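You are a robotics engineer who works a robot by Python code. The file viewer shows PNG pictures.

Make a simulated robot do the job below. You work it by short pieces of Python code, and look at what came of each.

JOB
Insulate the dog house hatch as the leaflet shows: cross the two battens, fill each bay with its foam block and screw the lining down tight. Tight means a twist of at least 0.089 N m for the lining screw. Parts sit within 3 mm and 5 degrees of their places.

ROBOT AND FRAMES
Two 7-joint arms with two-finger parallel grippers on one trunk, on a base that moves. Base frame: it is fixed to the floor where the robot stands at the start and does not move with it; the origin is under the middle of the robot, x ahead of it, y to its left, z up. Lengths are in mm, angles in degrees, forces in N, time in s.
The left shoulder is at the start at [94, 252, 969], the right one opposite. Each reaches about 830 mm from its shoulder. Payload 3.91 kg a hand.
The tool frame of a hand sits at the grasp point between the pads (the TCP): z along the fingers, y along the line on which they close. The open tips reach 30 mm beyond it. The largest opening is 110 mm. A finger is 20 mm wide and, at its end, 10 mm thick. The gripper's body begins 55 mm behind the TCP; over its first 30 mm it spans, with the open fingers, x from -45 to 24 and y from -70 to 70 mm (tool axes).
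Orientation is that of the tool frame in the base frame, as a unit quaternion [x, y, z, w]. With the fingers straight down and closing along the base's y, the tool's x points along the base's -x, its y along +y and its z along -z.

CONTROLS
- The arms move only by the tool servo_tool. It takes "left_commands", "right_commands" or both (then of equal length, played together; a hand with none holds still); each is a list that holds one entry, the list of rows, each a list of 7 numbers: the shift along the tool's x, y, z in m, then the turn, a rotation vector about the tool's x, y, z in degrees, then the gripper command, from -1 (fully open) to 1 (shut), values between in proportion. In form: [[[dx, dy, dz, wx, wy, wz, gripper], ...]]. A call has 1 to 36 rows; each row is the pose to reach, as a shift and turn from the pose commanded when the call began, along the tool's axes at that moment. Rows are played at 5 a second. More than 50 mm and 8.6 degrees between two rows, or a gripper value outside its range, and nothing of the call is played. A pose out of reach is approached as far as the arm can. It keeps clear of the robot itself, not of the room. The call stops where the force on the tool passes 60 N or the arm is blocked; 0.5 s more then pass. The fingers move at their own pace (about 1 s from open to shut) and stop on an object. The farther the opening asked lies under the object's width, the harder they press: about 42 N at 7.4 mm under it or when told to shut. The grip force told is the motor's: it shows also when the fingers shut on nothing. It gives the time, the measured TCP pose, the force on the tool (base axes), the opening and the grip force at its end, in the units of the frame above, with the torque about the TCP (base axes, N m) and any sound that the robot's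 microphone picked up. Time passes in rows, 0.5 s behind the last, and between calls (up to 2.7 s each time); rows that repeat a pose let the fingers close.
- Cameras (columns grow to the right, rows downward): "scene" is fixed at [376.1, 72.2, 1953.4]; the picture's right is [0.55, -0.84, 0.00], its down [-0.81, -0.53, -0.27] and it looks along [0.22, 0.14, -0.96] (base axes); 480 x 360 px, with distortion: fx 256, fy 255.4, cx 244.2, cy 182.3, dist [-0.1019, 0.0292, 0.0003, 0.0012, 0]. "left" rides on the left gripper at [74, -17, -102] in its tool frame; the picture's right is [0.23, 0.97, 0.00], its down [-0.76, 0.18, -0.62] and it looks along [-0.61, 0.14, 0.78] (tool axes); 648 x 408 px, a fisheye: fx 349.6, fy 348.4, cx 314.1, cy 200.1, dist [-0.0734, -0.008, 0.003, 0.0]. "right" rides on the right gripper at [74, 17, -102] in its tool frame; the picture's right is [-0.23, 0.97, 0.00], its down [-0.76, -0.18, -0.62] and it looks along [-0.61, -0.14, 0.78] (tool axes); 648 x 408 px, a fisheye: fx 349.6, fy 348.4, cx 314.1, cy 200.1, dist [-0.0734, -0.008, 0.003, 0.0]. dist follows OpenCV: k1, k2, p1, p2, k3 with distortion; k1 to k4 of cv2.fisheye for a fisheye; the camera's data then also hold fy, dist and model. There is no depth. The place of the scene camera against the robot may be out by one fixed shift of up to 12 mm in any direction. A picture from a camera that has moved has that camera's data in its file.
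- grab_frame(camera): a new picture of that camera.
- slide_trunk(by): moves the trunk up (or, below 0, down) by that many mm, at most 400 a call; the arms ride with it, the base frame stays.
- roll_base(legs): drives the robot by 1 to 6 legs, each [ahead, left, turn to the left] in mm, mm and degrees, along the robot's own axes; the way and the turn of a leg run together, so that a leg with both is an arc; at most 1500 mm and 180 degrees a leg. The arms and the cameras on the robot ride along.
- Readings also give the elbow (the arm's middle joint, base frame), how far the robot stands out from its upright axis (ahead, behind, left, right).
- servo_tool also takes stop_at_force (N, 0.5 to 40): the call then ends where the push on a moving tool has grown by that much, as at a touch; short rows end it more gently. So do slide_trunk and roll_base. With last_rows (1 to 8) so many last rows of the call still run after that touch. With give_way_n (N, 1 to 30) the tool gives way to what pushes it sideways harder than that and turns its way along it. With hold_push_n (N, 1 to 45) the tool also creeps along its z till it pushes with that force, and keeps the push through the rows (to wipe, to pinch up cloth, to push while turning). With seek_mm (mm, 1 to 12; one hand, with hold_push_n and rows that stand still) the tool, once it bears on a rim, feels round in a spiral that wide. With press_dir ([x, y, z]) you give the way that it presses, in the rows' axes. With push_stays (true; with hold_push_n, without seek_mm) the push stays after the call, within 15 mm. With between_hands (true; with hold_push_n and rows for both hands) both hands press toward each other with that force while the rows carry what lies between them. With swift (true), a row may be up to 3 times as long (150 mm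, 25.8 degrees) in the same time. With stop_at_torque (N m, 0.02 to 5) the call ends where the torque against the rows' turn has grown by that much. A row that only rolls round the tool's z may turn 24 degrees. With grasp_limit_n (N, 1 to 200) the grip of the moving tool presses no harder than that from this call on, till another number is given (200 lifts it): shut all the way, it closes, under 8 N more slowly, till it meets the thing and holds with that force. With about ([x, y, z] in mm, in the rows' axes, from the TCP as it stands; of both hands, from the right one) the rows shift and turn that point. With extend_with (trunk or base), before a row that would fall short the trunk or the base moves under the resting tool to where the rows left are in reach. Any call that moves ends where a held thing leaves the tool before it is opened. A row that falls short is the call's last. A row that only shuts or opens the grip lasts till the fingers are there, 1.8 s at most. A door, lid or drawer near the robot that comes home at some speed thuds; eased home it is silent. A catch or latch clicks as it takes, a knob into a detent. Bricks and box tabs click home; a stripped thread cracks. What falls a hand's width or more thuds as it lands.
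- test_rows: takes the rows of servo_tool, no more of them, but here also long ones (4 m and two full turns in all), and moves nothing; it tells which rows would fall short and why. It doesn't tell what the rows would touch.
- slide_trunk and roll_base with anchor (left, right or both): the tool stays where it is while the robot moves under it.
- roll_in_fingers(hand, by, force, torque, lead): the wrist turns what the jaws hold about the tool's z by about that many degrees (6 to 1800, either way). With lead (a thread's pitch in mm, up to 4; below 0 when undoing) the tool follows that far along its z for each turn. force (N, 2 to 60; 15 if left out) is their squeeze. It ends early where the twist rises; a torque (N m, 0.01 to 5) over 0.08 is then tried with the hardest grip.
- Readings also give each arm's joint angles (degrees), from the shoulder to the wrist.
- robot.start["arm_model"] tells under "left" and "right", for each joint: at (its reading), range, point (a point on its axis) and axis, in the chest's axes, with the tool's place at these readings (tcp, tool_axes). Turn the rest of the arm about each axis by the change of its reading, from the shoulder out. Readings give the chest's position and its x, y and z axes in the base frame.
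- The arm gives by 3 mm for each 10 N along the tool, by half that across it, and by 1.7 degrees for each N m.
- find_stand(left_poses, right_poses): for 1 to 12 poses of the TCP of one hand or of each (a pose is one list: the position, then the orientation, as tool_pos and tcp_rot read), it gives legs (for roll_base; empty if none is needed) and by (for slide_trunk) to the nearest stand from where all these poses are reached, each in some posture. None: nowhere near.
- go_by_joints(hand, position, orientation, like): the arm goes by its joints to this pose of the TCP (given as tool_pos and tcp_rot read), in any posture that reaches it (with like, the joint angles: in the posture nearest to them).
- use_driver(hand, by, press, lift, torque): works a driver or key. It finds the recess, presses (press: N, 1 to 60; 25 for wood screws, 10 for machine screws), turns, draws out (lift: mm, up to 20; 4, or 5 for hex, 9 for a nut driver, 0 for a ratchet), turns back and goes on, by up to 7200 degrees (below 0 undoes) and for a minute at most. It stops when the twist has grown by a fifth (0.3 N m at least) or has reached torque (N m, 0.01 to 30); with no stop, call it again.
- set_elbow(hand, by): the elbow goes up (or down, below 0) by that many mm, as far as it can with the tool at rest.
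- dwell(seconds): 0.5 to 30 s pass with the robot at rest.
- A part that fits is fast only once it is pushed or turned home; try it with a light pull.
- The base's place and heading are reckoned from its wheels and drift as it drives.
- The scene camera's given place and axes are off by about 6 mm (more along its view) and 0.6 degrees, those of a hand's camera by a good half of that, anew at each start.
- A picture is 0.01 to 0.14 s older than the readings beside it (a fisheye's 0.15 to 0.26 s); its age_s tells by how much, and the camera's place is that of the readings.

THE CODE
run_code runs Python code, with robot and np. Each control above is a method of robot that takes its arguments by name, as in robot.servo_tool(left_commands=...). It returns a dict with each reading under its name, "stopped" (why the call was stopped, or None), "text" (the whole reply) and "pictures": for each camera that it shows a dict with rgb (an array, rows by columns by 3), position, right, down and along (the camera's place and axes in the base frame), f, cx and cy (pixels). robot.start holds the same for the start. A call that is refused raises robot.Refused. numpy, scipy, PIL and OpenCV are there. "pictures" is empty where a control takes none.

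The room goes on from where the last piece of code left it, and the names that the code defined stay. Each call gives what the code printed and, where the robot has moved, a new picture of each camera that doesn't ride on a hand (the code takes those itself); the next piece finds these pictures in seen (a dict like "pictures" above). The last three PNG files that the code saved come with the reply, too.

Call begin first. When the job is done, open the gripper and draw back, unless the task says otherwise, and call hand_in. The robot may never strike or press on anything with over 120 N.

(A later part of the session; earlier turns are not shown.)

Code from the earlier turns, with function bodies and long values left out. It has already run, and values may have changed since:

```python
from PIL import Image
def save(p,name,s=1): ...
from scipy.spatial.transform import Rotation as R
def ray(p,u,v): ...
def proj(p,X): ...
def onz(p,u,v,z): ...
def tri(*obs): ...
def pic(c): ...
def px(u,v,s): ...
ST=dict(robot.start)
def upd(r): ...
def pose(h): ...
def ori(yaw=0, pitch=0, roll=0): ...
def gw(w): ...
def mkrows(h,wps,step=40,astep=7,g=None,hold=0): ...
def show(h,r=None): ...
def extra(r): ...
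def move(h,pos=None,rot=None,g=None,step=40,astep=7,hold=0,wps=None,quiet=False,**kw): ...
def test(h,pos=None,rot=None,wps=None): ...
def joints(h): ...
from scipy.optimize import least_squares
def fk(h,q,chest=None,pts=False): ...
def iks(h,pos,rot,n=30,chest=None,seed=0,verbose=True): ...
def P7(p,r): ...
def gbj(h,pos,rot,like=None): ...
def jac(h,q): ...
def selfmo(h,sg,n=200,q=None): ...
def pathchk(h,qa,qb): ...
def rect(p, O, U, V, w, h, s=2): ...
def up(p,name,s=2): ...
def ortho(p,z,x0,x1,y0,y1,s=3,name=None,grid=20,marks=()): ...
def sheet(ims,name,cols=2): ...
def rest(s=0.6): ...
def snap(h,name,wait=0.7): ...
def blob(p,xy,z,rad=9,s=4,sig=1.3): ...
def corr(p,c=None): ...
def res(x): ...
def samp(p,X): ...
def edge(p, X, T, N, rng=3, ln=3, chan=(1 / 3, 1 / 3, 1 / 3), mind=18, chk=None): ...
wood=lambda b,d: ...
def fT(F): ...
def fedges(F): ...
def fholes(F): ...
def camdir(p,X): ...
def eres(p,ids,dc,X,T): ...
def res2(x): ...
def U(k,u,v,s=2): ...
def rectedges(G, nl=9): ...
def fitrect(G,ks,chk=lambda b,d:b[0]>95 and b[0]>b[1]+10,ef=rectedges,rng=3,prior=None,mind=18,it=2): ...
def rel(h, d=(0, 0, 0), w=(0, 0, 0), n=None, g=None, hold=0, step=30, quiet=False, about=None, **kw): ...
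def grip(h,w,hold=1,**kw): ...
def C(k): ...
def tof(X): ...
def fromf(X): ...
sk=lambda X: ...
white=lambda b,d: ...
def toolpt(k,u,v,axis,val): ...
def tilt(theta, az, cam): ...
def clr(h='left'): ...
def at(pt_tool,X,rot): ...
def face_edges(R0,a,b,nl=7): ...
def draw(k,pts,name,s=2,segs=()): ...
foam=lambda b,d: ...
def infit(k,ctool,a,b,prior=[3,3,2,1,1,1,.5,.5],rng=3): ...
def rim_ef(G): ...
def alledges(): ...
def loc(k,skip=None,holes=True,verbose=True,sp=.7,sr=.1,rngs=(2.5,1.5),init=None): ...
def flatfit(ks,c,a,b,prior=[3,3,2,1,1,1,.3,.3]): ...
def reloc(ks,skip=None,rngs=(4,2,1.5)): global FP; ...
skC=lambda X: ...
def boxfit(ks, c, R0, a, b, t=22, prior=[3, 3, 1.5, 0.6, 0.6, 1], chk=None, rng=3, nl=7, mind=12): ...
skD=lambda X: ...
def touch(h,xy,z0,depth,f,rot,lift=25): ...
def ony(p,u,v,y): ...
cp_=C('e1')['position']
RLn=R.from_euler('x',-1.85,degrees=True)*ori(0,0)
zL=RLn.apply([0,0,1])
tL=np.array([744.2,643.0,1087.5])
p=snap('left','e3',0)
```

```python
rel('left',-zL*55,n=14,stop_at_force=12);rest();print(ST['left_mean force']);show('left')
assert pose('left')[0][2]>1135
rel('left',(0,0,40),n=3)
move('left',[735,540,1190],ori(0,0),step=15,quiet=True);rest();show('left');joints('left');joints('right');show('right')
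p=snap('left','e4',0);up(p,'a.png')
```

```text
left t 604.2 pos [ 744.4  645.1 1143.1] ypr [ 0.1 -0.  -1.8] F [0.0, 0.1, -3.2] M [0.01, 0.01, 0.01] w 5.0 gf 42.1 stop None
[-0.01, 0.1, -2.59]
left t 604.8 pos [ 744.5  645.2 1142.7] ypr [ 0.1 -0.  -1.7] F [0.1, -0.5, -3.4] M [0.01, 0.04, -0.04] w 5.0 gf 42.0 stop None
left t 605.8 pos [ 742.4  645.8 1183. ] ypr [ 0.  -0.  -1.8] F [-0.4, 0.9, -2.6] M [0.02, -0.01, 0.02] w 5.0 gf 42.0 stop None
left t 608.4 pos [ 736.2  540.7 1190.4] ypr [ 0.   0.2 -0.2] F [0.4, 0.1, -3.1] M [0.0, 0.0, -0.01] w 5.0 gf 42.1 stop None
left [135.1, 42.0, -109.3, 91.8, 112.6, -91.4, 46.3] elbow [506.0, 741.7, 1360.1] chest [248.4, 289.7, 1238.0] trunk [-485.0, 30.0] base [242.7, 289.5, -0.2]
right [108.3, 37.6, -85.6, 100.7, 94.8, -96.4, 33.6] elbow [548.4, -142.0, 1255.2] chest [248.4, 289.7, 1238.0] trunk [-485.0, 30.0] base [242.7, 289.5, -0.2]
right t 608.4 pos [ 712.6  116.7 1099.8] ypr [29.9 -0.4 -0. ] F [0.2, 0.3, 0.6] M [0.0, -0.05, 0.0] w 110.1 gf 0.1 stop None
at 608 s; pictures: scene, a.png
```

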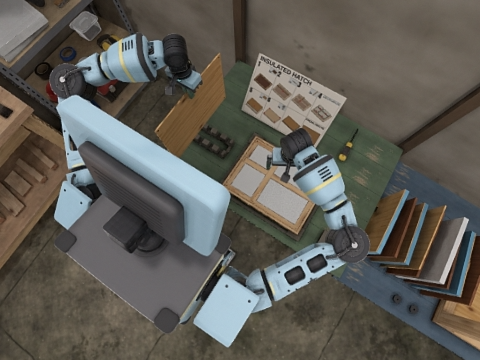

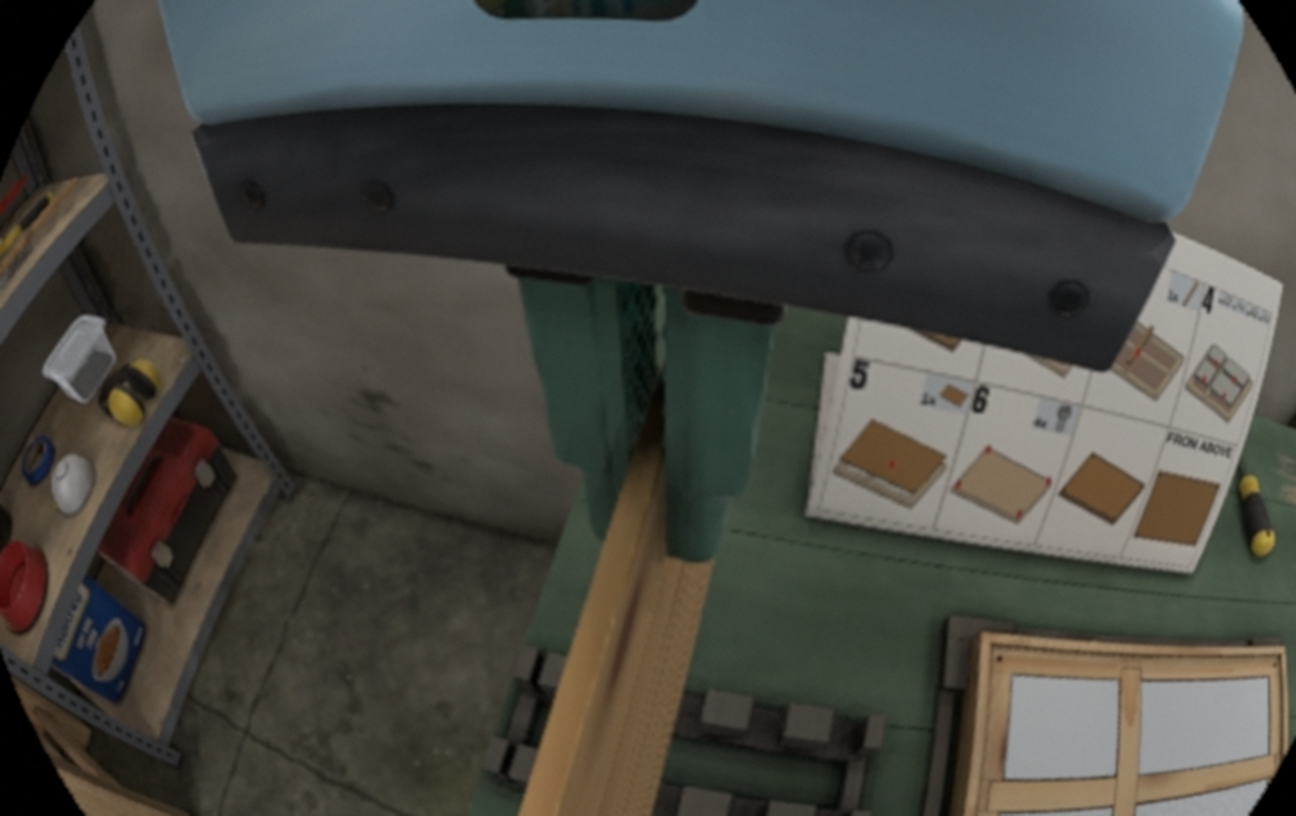

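```python
r=upd(robot.roll_base(legs=[[-58,-268,0]]));show('left');joints('left');extra(r)
move('right',[660,-230,1130],ori(60,0),quiet=True);joints('right')
move('left',[690,180,1180],ori(-90,0),astep=4,step=15,quiet=True);joints('left')
r=upd(robot.set_elbow(hand='left',by=-60));joints('left')
EL=np.array([-1,-2.5,277.5])
for th,x,z in[(70,60,60),(50,110,45),(35,132,35)]:
    ro=tilt(th,0,1);move('left',at(EL,fromf([x,0,z]),ro),ro,astep=3,step=15);joints('left')
p=snap('left','e5');up(p,'a.png');p=snap('right','e6',0);up(p,'b.png')
```

```text
left t 611.7 pos [ 678.6  275.3 1191. ] ypr [ 0.   0.2 -0.2] F [0.6, -0.6, -2.0] M [-0.02, -0.01, -0.02] w 5.0 gf 42.2 stop None
left [135.1, 42.0, -109.3, 91.8, 112.6, -91.4, 46.3] elbow [447.3, 478.4, 1361.2] chest [192.2, 24.8, 1235.8] trunk [-485.0, 29.0] base [182.2, 25.5, -0.4]
right [109.2, 48.1, -81.8, 100.2, 95.7, -101.0, -7.2] elbow [454.1, -451.7, 1257.0] chest [192.2, 24.9, 1235.8] trunk [-485.0, 29.0] base [182.1, 25.4, -0.4]
left [125.2, 29.9, -98.2, 86.6, 108.2, -94.0, -33.7] elbow [494.4, 416.1, 1337.8] chest [191.1, 25.9, 1238.4] trunk [-485.0, 29.0] base [182.1, 25.4, -0.4]
left [112.2, 29.8, -78.5, 86.8, 96.5, -105.8, -31.3] elbow [508.9, 417.3, 1281.3] chest [192.4, 25.8, 1238.1] trunk [-485.0, 29.0] base [182.1, 25.4, -0.4]
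left t 621.4 pos [ 687.1  126.2 1153.4] ypr [-90.1  -0.   19.9] F [0.5, -0.1, -3.1] M [-0.02, 0.12, 0.03] w 5.0 gf 42.2 stop None
   > left joints allow a turn about the tool's z of: [150.0, -190.0]
left [112.8, 28.8, -84.3, 102.3, 80.8, -92.4, -17.4] elbow [514.2, 408.9, 1285.1] chest [192.6, 25.9, 1238.3] trunk [-485.0, 29.0] base [182.1, 25.4, -0.4]
left t 623.5 pos [ 654.3  127.2 1089.6] ypr [-90.    0.3  39.8] F [-0.5, -0.6, -2.8] M [-0.01, 0.21, 0.03] w 5.0 gf 41.9 stop None
   > left joints allow a turn about the tool's z of: [210.0, -200.0]
left [107.9, 33.1, -93.5, 124.1, 52.0, -88.3, 2.9] elbow [507.0, 433.9, 1250.5] chest [191.7, 26.6, 1236.9] trunk [-485.0, 29.0] base [182.1, 25.4, -0.4]
left t 625.2 pos [ 625.   126.6 1026.1] ypr [-89.9  -0.3  55.1] F [-0.5, -0.7, -3.9] M [-0.02, 0.35, 0.0] w 5.0 gf 41.9 stop None
   > left joints allow a turn about the tool's z of: [230.0, -240.0]
left [99.9, 30.8, -106.5, 132.2, 21.7, -94.6, 16.9] elbow [510.2, 422.6, 1202.6] chest [191.5, 26.6, 1237.1] trunk [-485.0, 29.0] base [182.1, 25.4, -0.4]
at 626 s; pictures: scene, a.png, b.png
```

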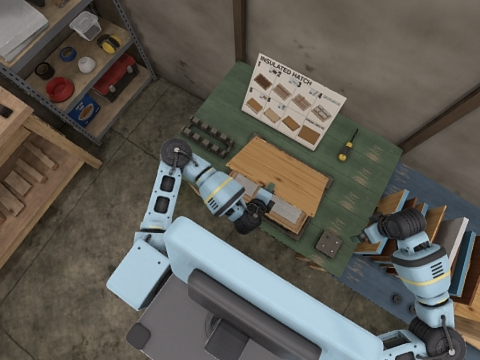

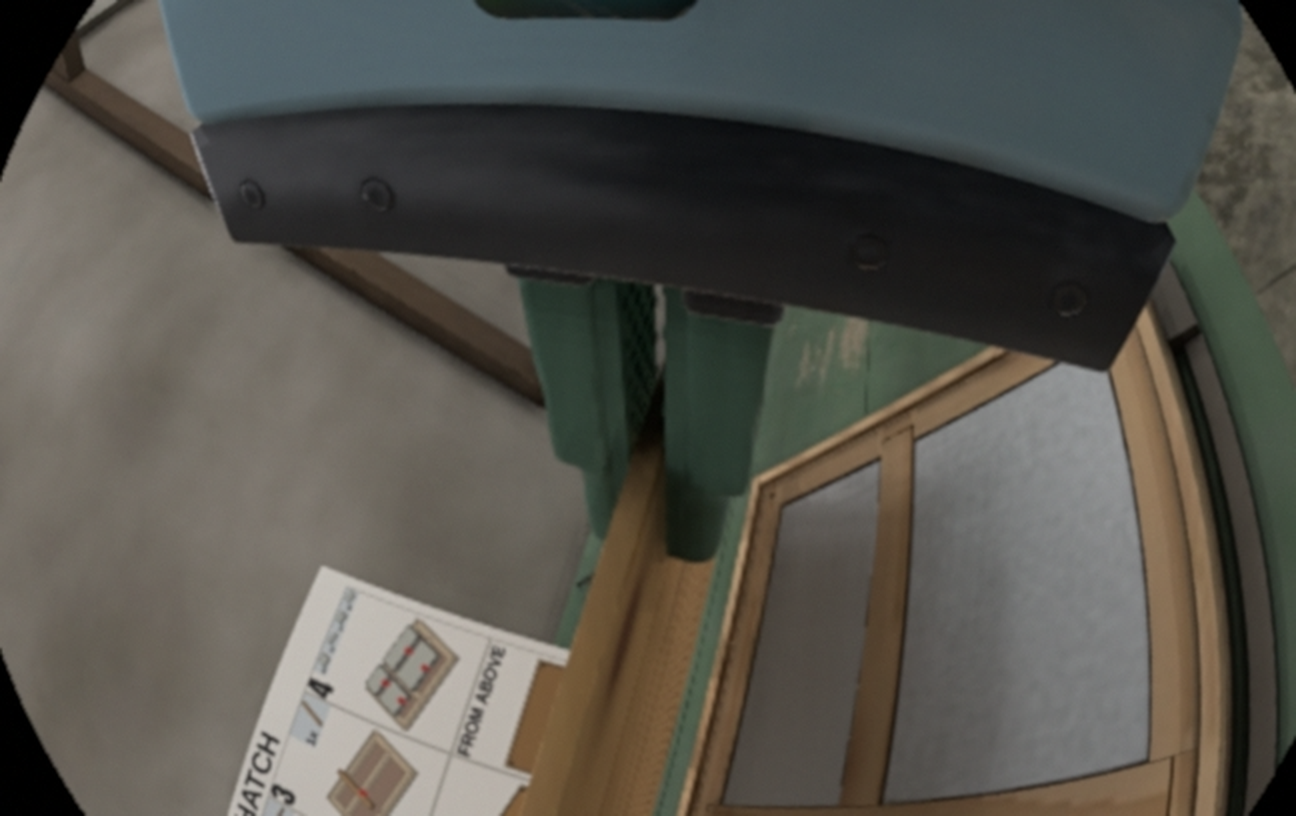

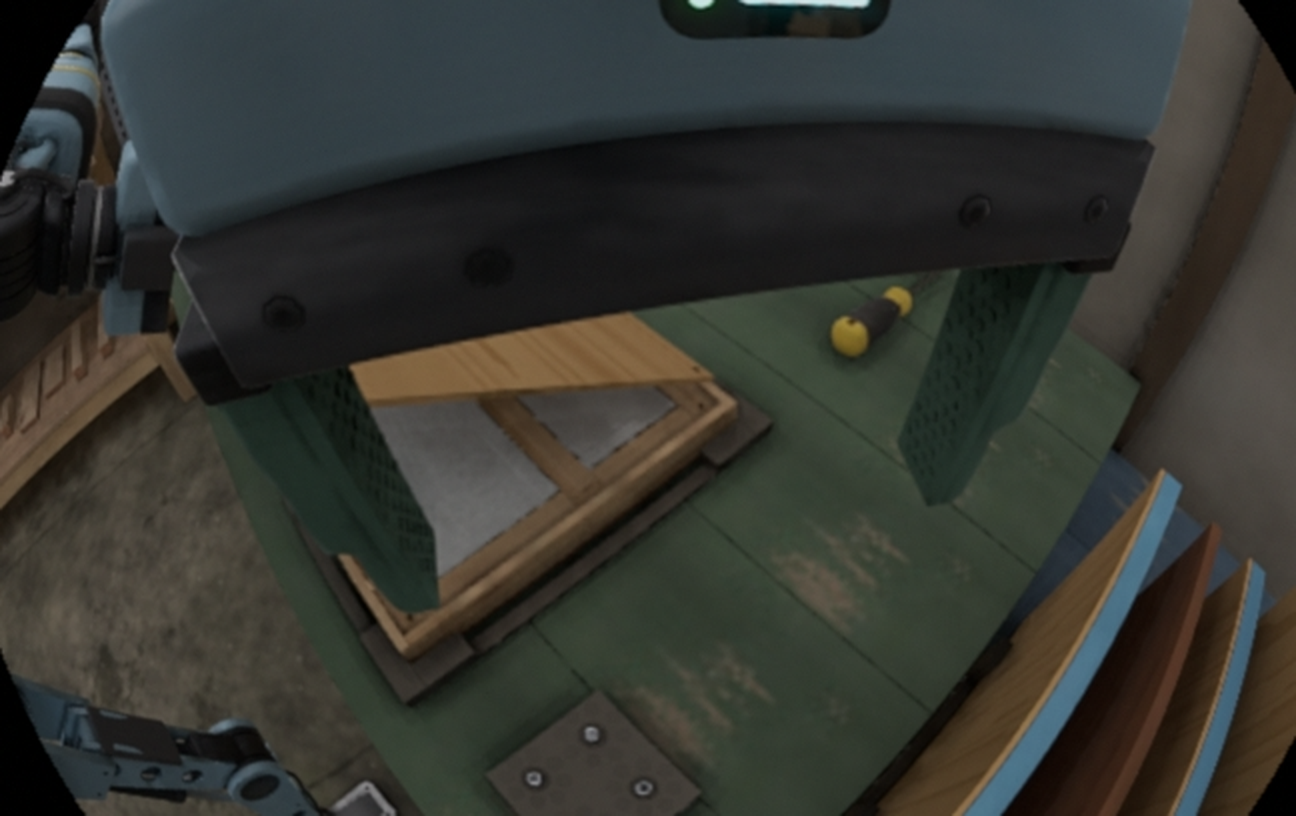

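```python
ro=tilt(26,0,1);move('left',at(EL,fromf([132,0,14]),ro),ro,astep=3,step=10);joints('left')
move('right',[790,-110,1000],ori(100,0),quiet=True);joints('right')
p=snap('right','e6');up(p,'a.png')
move('right',[785,-50,980],ori(170,0),quiet=True);joints('right')
p=snap('right','e7');up(p,'b.png');p=snap('left','e5',0);up(p,'c.png');show('left')
```

```text
left t 627.8 pos [603.2 126.8 967.7] ypr [-90.2   0.2  64.3] F [0.1, 0.7, -3.0] M [-0.02, 0.33, -0.02] w 5.0 gf 42.3 stop None
   > left joints allow a turn about the tool's z of: [230.0, -230.0]
left [92.4, 27.4, -117.8, 130.9, 0.1, -100.2, 24.5] elbow [511.0, 406.2, 1152.1] chest [193.5, 24.7, 1234.8] trunk [-485.0, 29.0] base [182.1, 25.4, -0.4]
right [98.9, 15.9, -87.6, 57.3, 84.8, -88.2, -58.7] elbow [537.2, -287.6, 1202.0] chest [193.2, 24.3, 1234.8] trunk [-485.0, 29.0] base [182.1, 25.3, -0.4]
right [97.6, 7.3, -89.3, 50.8, 85.4, -86.1, -126.6] elbow [539.9, -239.3, 1197.4] chest [192.7, 25.8, 1237.6] trunk [-485.0, 29.0] base [182.1, 25.4, -0.4]
left t 633.6 pos [603.3 126.9 967.3] ypr [-90.2   0.3  64.2] F [0.0, 0.7, -2.7] M [-0.01, 0.33, 0.0] w 5.0 gf 42.1 stop None
at 634 s; pictures: scene, a.png, b.png, c.png
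```

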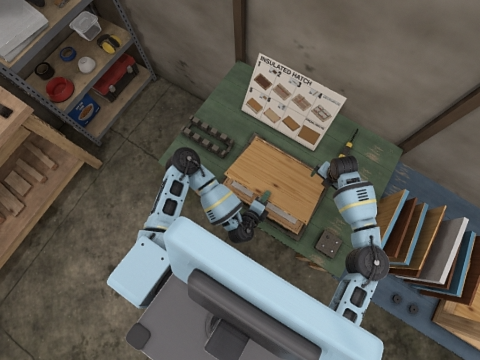

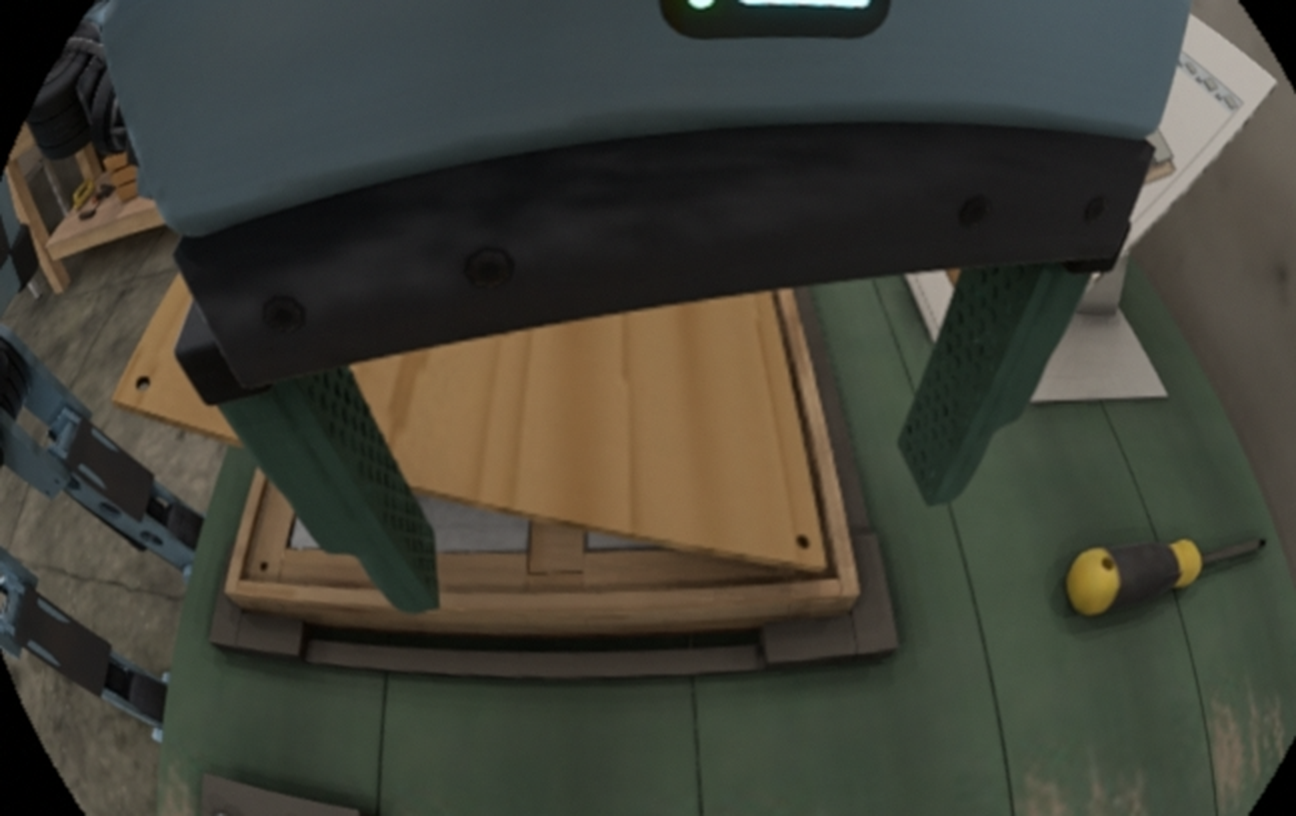

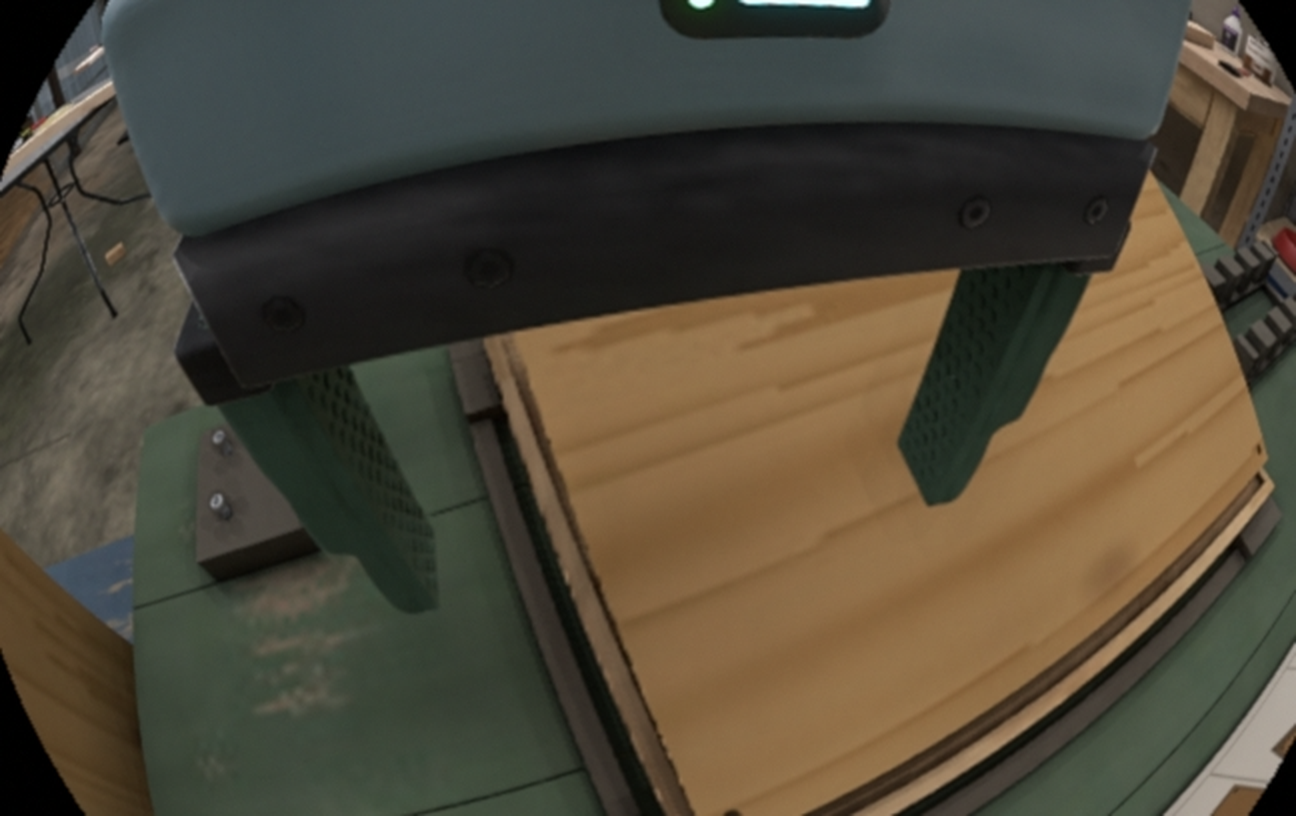

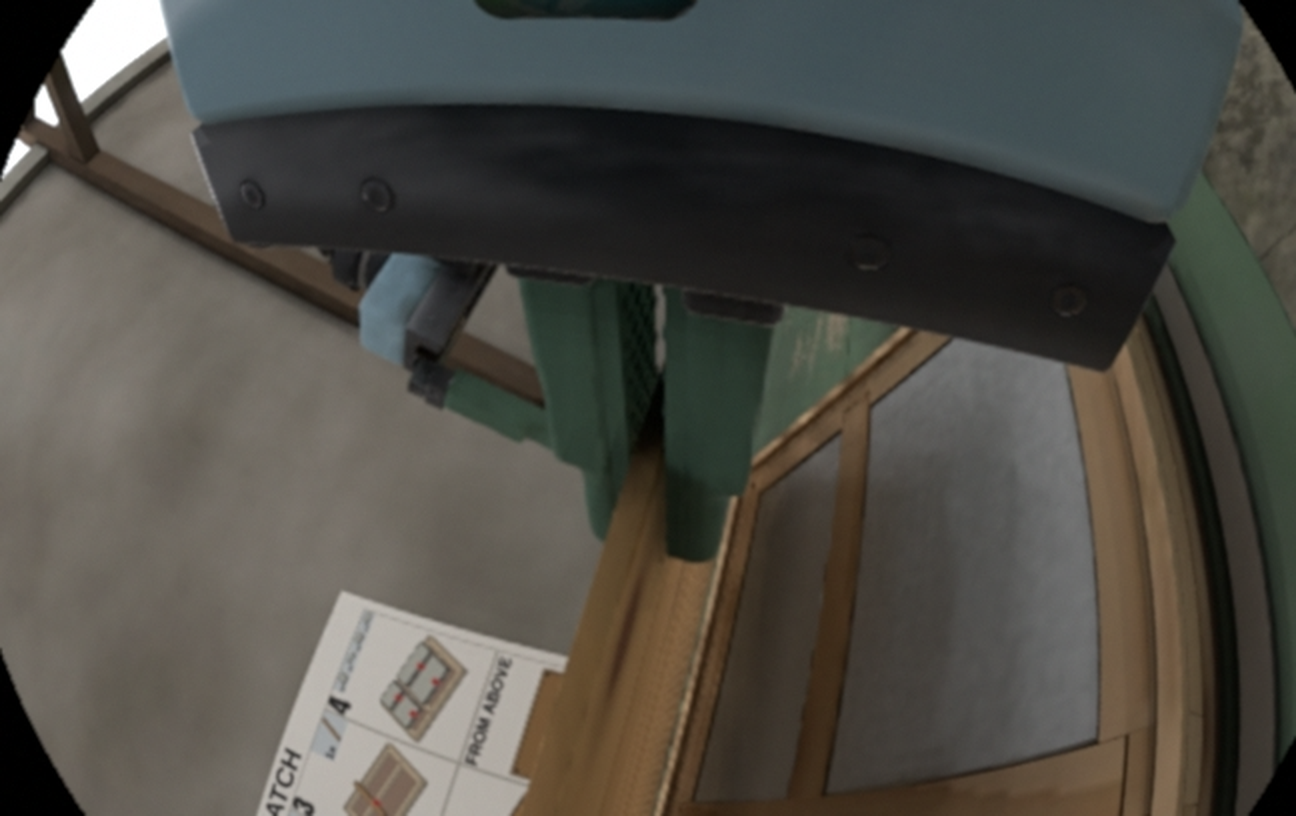

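```python
def hidden(k,X,c,Rl,a=143,b=193):
    o=C(k)['position'];ol=Rl.inv().apply(o-c);xl=Rl.inv().apply(X-c)
    if ol[2]*xl[2]>0: return False
    q=ol+(xl-ol)*ol[2]/(ol[2]-xl[2]);return abs(q[0])<a+3 and abs(q[1])<b+3
tp,tr=pose('left');cL=tp+tr.apply([-1,2.5,136.5]);Rl=R.from_euler('y',26,degrees=True)
reloc(['e6','e7'],skip=lambda X:hidden('e6',X,cL,Rl) and hidden('e7',X,cL,Rl))
for k in('e6','e7'): loc(k,skip=lambda X:hidden(k,X,cL,Rl))
hp={('e6',1,-1):(803,541),('e6',-1,-1):(143,383),('e7',1,1):(1258,450)}
def lres(G):
    r=R.from_rotvec(np.radians(G[3:6]))*Rl;o=[]
    for (k,sx,sy),(u,v) in hp.items():
        p,uu,vv=U(k,u,v);o+=list((proj(p,G[:3]+r.apply([131*sx,181*sy,0]))-[uu,vv])/.4)
    for k,u,v,X,T in[('e7',655,722,[0,-191,0],[1,0,0]),('e7',590,555,[0,-191,0],[1,0,0]),('e7',860,785,[141,0,0],[0,1,0]),('e7',1100,622,[141,0,0],[0,1,0]),('e7',1236,348,[0,191,0],[1,0,0])][:0]:
        pass
    return np.r_[o,(G[:3]-cL)/3,G[3:]/1]
s=least_squares(lres,np.r_[cL,0,0,0]);G=s.x;print(s.fun.round(1))
Rl2=R.from_rotvec(np.radians(G[3:6]))*Rl;ef=face_edges(Rl2,141,191,nl=13)
G2=fitrect(np.r_[G[:3],0,0,0,0,0],['e6','e7'],ef=ef,chk=lambda b,d:b[0]>110 and b[0]>b[2]+45,prior=[1,1,1,.3,.3,.3,.3,.3],mind=14,rng=2)
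for g,rr in((G,Rl2),(G2,R.from_rotvec(np.radians(G2[3:6]))*Rl2)):
    for sy in(1,-1): print('far top',tof(g[:3]+rr.apply([141,sy*191,0])),'near top',tof(g[:3]+rr.apply([-141,sy*191,0])))
draw('e7',np.r_[ef(G2)[0],alledges()[0]],'a.png');draw('e6',np.r_[ef(G2)[0],alledges()[0]],'b.png')
```

```text
frame [719.22 126.08 830.6   -0.29] shift [-0.26  0.51  0.17 -0.24] n [25, 33] med 0.11
[[ 0.26 -0.22 -0.32  0.03  0.07  0.  ]
 [-0.56 -0.31  0.16  0.03 -0.06 -0.  ]]
e6 fix [ 0.28 -0.14 -0.29  0.05  0.08 -0.01] n 20 1 med 0.1
e7 fix [-0.82 -0.26  0.2   0.03 -0.05 -0.03] n 29 0 med 0.14
[-0.1 -0.2 -0.1  0.1 -0.   0.1 -0.9 -0.2  0.2 -0.4 -0.4 -0.2]
fit [724.73 124.2  911.77   0.39   0.43   0.1    0.7    0.02] n {'e6': 18, 'e7': 26} med 0.084
far top [132.17 189.48  17.99] near top [-122.19  189.8   139.75]
far top [ 132.84 -192.51   20.41] near top [-121.52 -192.19  142.17]
far top [131.56 189.62  19.44] near top [-121.88  188.66  143.1 ]
far top [ 132.91 -192.38   19.25] near top [-120.53 -193.34  142.91]
at 634 s; pictures: a.png, b.png
```

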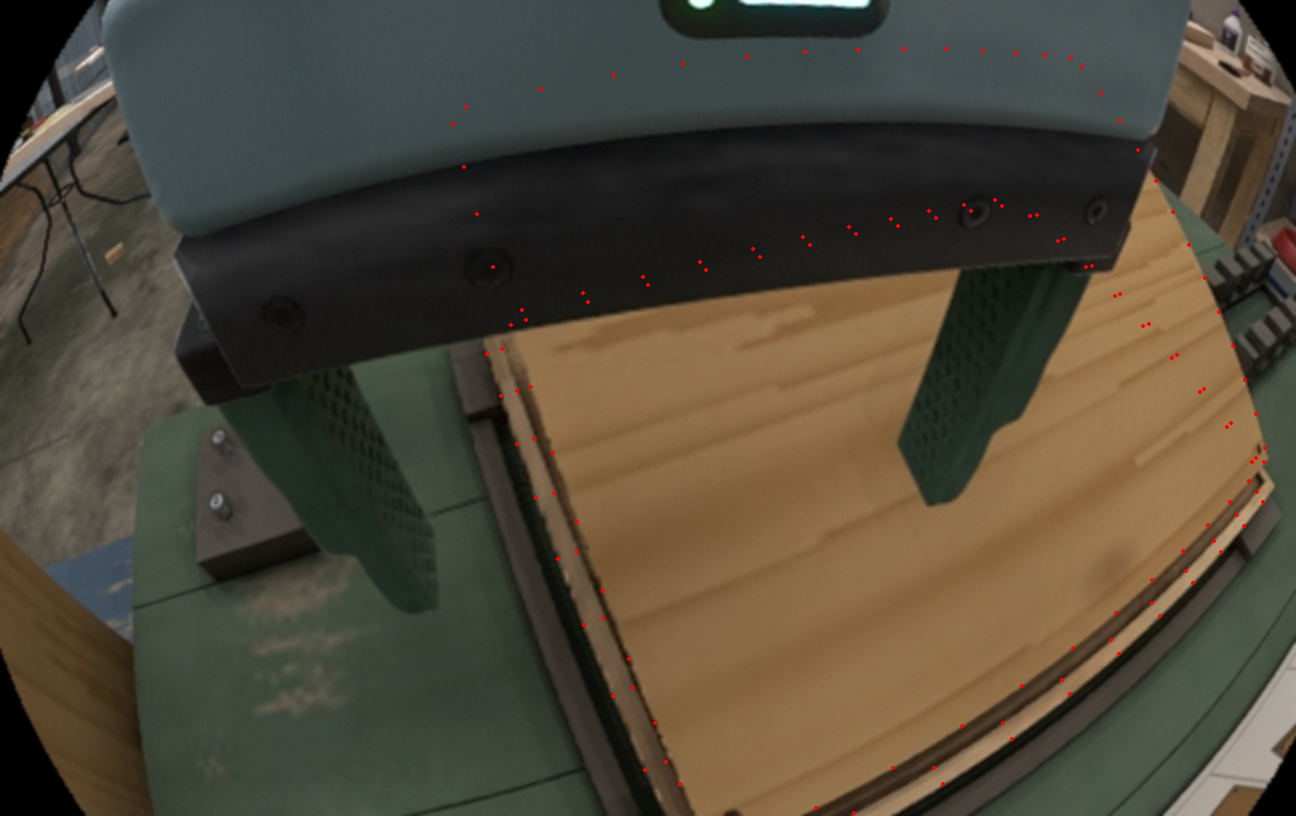

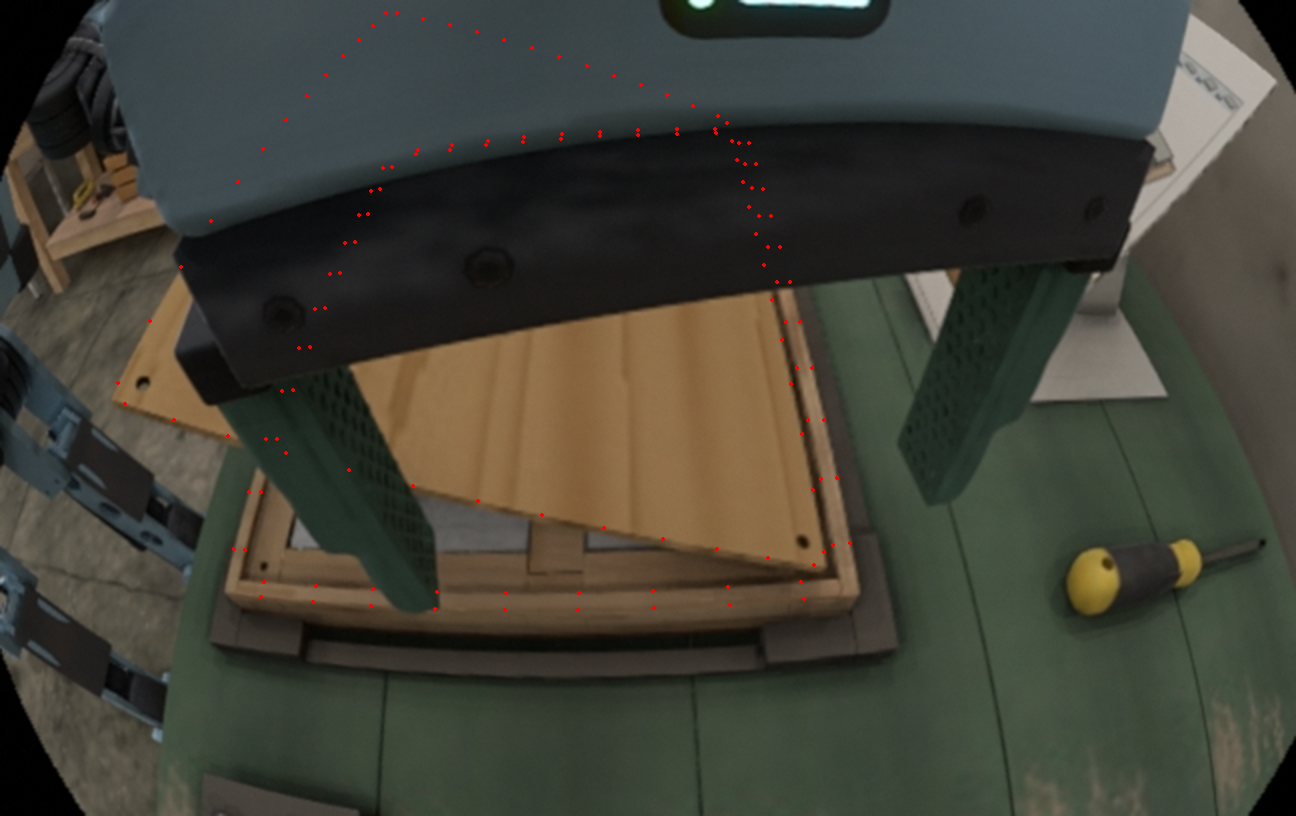

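```python
tp,tr=pose('left');far=tp+tr.apply(EL)
rel('left',(6.5,1.4,-5),w=(0,0,-0.12),about=far,n=4,hold=1)
for i in range(4):
    rel('left',(0,0,-2.5),n=3,hold=2,quiet=True);print(pose('left')[0],ST['left_mean force'],ST['left_moment'])
p=snap('right','e7');up(p,'b.png');loc('e7',skip=lambda X:hidden('e7',X,cL+[6,1,-15],Rl))
ortho(C('e7'),835,770,890,-90,60,8,'a.png',10)
```

```text
left t 634.6 pos [610.8 127.4 964.1] ypr [-90.4   0.3  64.2] F [0.1, -0.6, -2.9] M [0.03, 0.34, 0.02] w 5.0 gf 42.6 stop None
[610.2 128.1 962.4] [0.05, -0.11, -3.15] [0.0, 0.33, -0.01]
[610.4 127.8 959.5] [0.33, 0.39, -3.11] [-0.02, 0.33, -0.03]
[611.8 127.8 956. ] [-0.37, -0.14, -3.12] [0.0, 0.38, 0.03]
[610.9 128.  954.4] [0.04, 0.15, -2.88] [0.02, 0.35, 0.01]
e7 fix [-0.61 -0.07  0.21  0.02 -0.08 -0.03] n 30 0 med 0.12
at 640 s; pictures: scene, b.png, a.png
```

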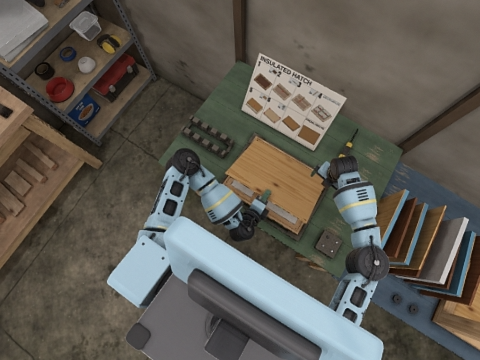

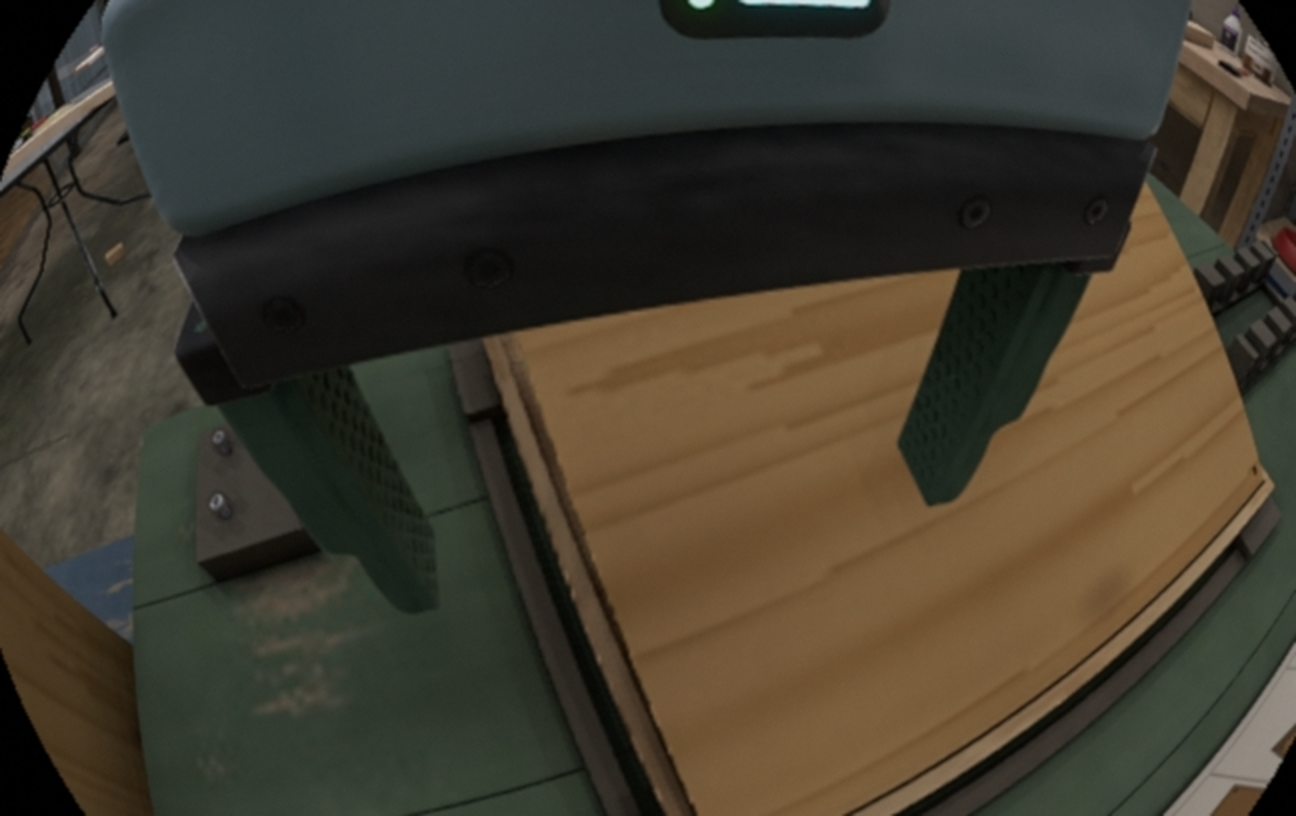

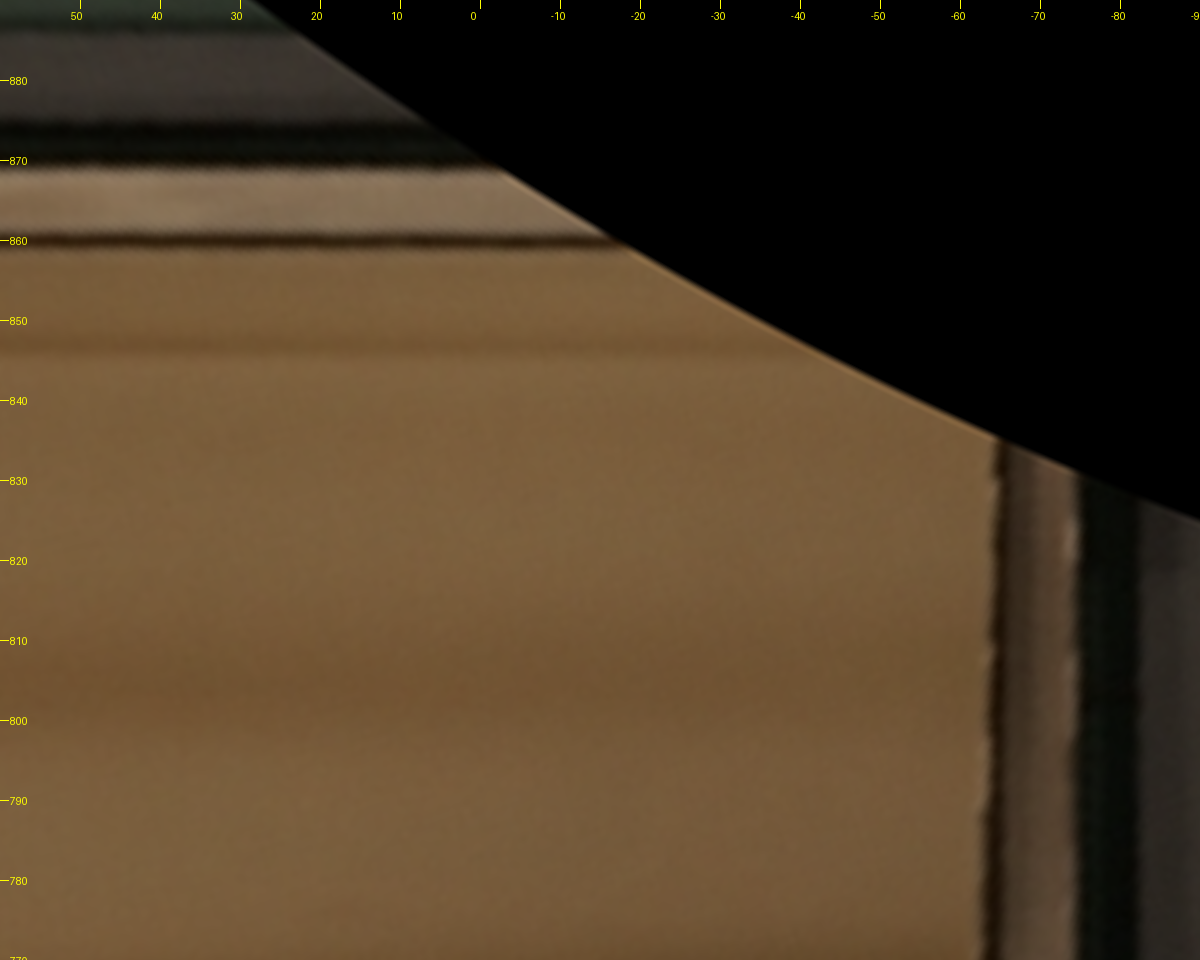

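```python
for i in range(3):
    rel('left',(0,0,-1.5),n=2,hold=2,quiet=True);print(pose('left')[0],ST['left_mean force'],ST['left_moment'])
    if ST['left_moment'][1]<0.22: break
grip('left',38,hold=3);print(ST['left_moment'])
tp,tr=pose('left');con=tp+tr.apply([0,-19,-4.5]);farb=fromf([139,0,0])
v=con-farb;print(v,np.linalg.norm(v),np.degrees(np.arctan2(v[2],-v[0])))
p=snap('right','e7');up(p,'b.png');p=snap('left','e5',0);up(p,'c.png');show('left')
```

```text
[611.7 127.3 952.8] [0.09, 0.17, -2.55] [0.11, 0.17, 0.03]
left t 642.1 pos [609.8 127.7 951.3] ypr [-90.2   0.1  64.5] F [-0.2, 0.2, -0.3] M [0.01, 0.01, -0.02] w 37.9 gf 0.4 stop None
   > left_mean force: [-0.56, 0.07, -1.58]
   > right_mean force: [0.31, -0.19, 0.05]
[0.01, 0.01, -0.02]
[-260.67    2.36  105.5 ] 281.21877194836594 22.034286597269077
left t 642.8 pos [609.9 127.6 951.4] ypr [-90.2   0.1  64.5] F [-0.4, 0.2, -2.2] M [0.02, 0.02, 0.01] w 37.9 gf 1.4 stop None
at 643 s; pictures: scene, b.png, c.png
```

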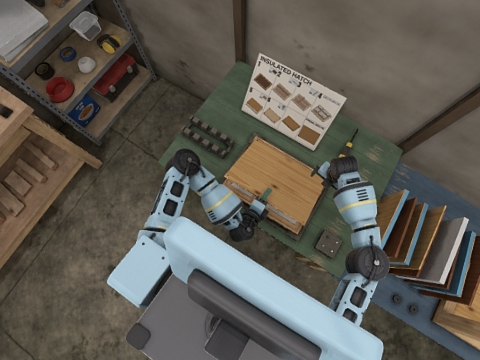

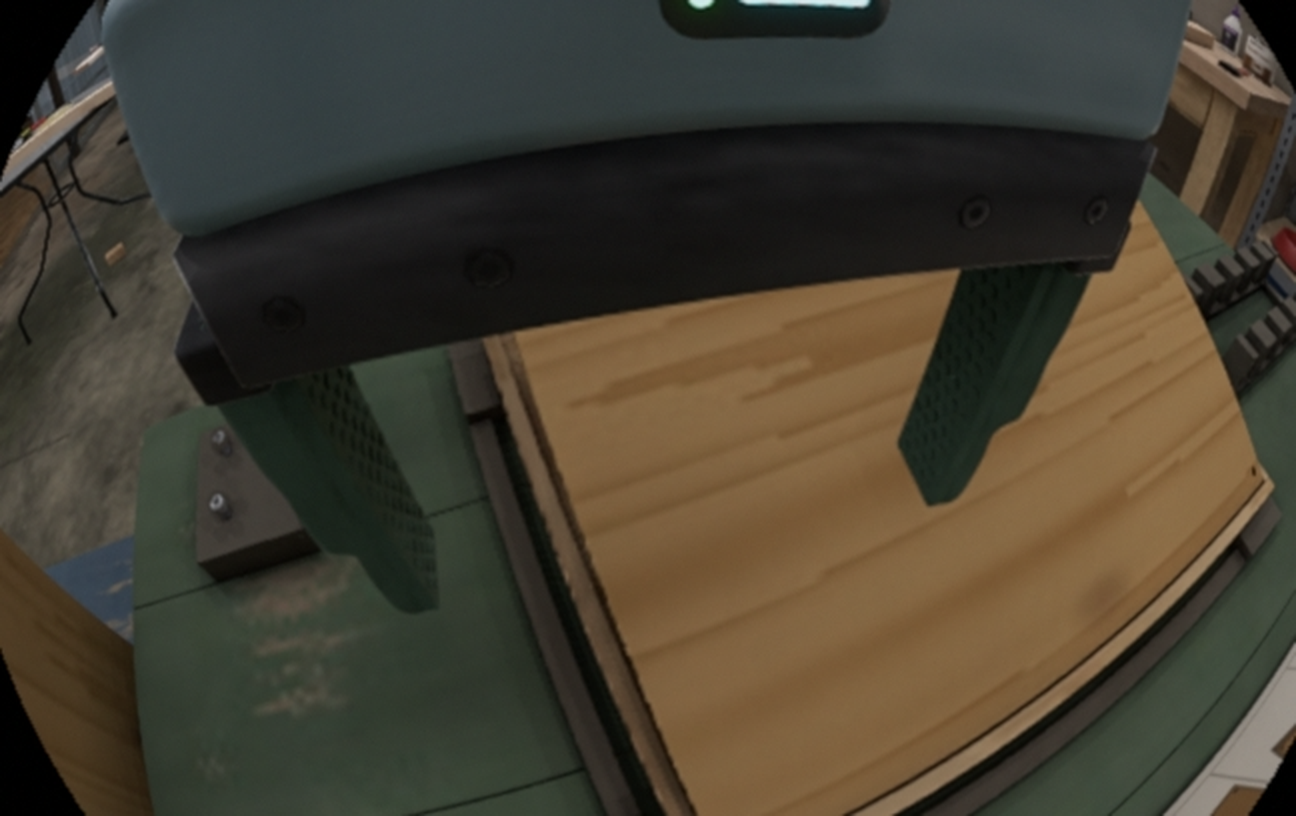

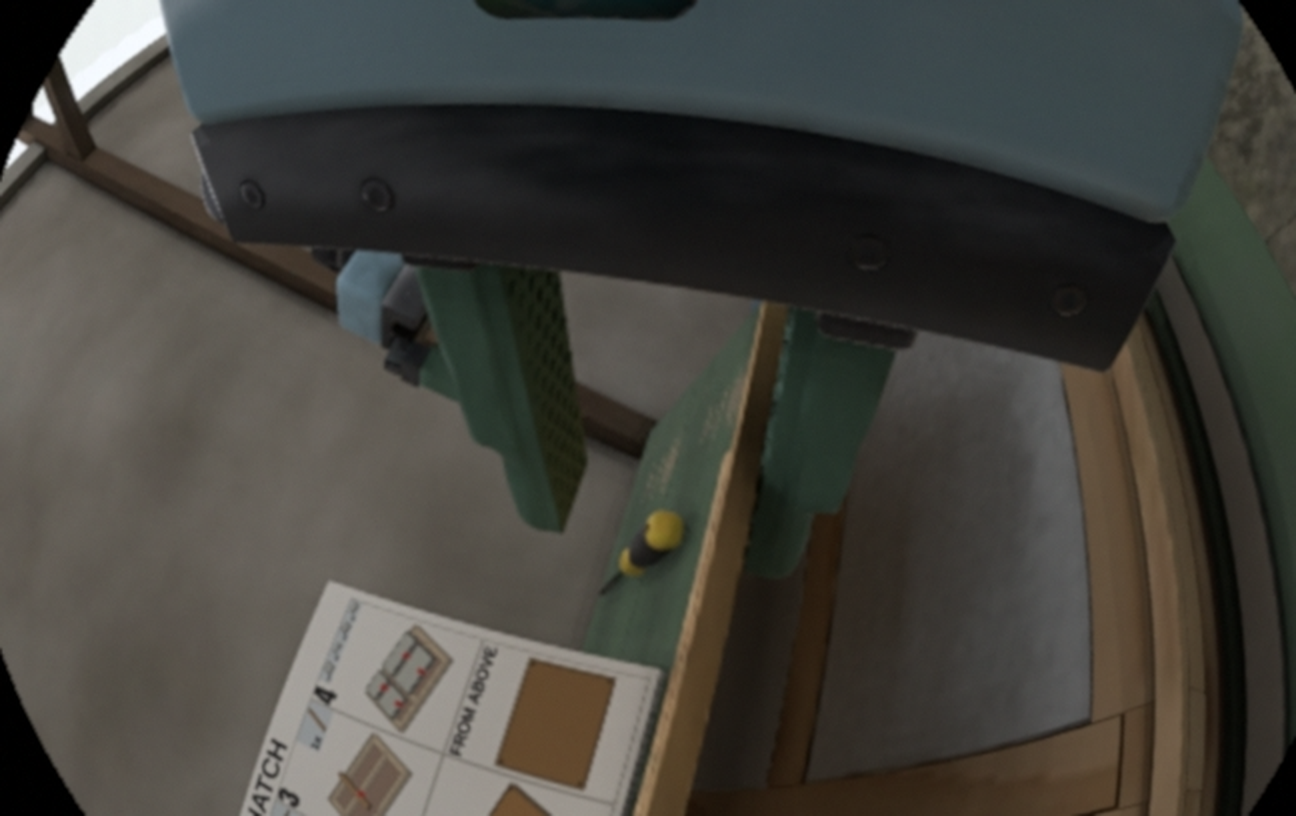

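```python
tp,tr=pose('left');a0=22.03;Lr=281.5;wps=[]
for i,a in enumerate(np.linspace(a0,5.8,9)[1:]):
    d=np.array([-Lr*(np.cos(np.radians(a))-np.cos(np.radians(a0)))+2.8*(i+1)/8,0,Lr*(np.sin(np.radians(a))-np.sin(np.radians(a0)))])
    wps.append((tp+d,tr))
test('left',wps=wps+[(wps[-1][0]+[-38,0,5],tr)])
move('left',wps=wps,step=4,stop_at_force=6);joints('left')
p=snap('right','e7');up(p,'b.png');p=snap('left','e5',0);up(p,'c.png');show('left');print(ST['left_mean force'])
```

```text
every row is in reach
left t 648.1 pos [593.8 127.3 874.7] ypr [-90.2   0.1  64.6] F [-0.6, 0.5, -1.3] M [0.01, 0.04, -0.01] w 37.9 gf 0.8 stop None
   > left joints allow a turn about the tool's z of: [230.0, -220.0]
left [82.5, 24.1, -124.7, 118.9, -10.4, -96.4, 30.7] elbow [498.7, 390.0, 1099.1] chest [191.9, 25.5, 1237.1] trunk [-485.0, 29.0] base [182.1, 25.4, -0.4]
left t 648.8 pos [593.8 127.3 874.7] ypr [-90.2  -0.   64.5] F [-1.0, 0.8, -2.2] M [0.02, 0.0, -0.04] w 37.9 gf 0.4 stop None
[-0.7, 0.19, -1.09]
at 649 s; pictures: scene, b.png, c.png
```

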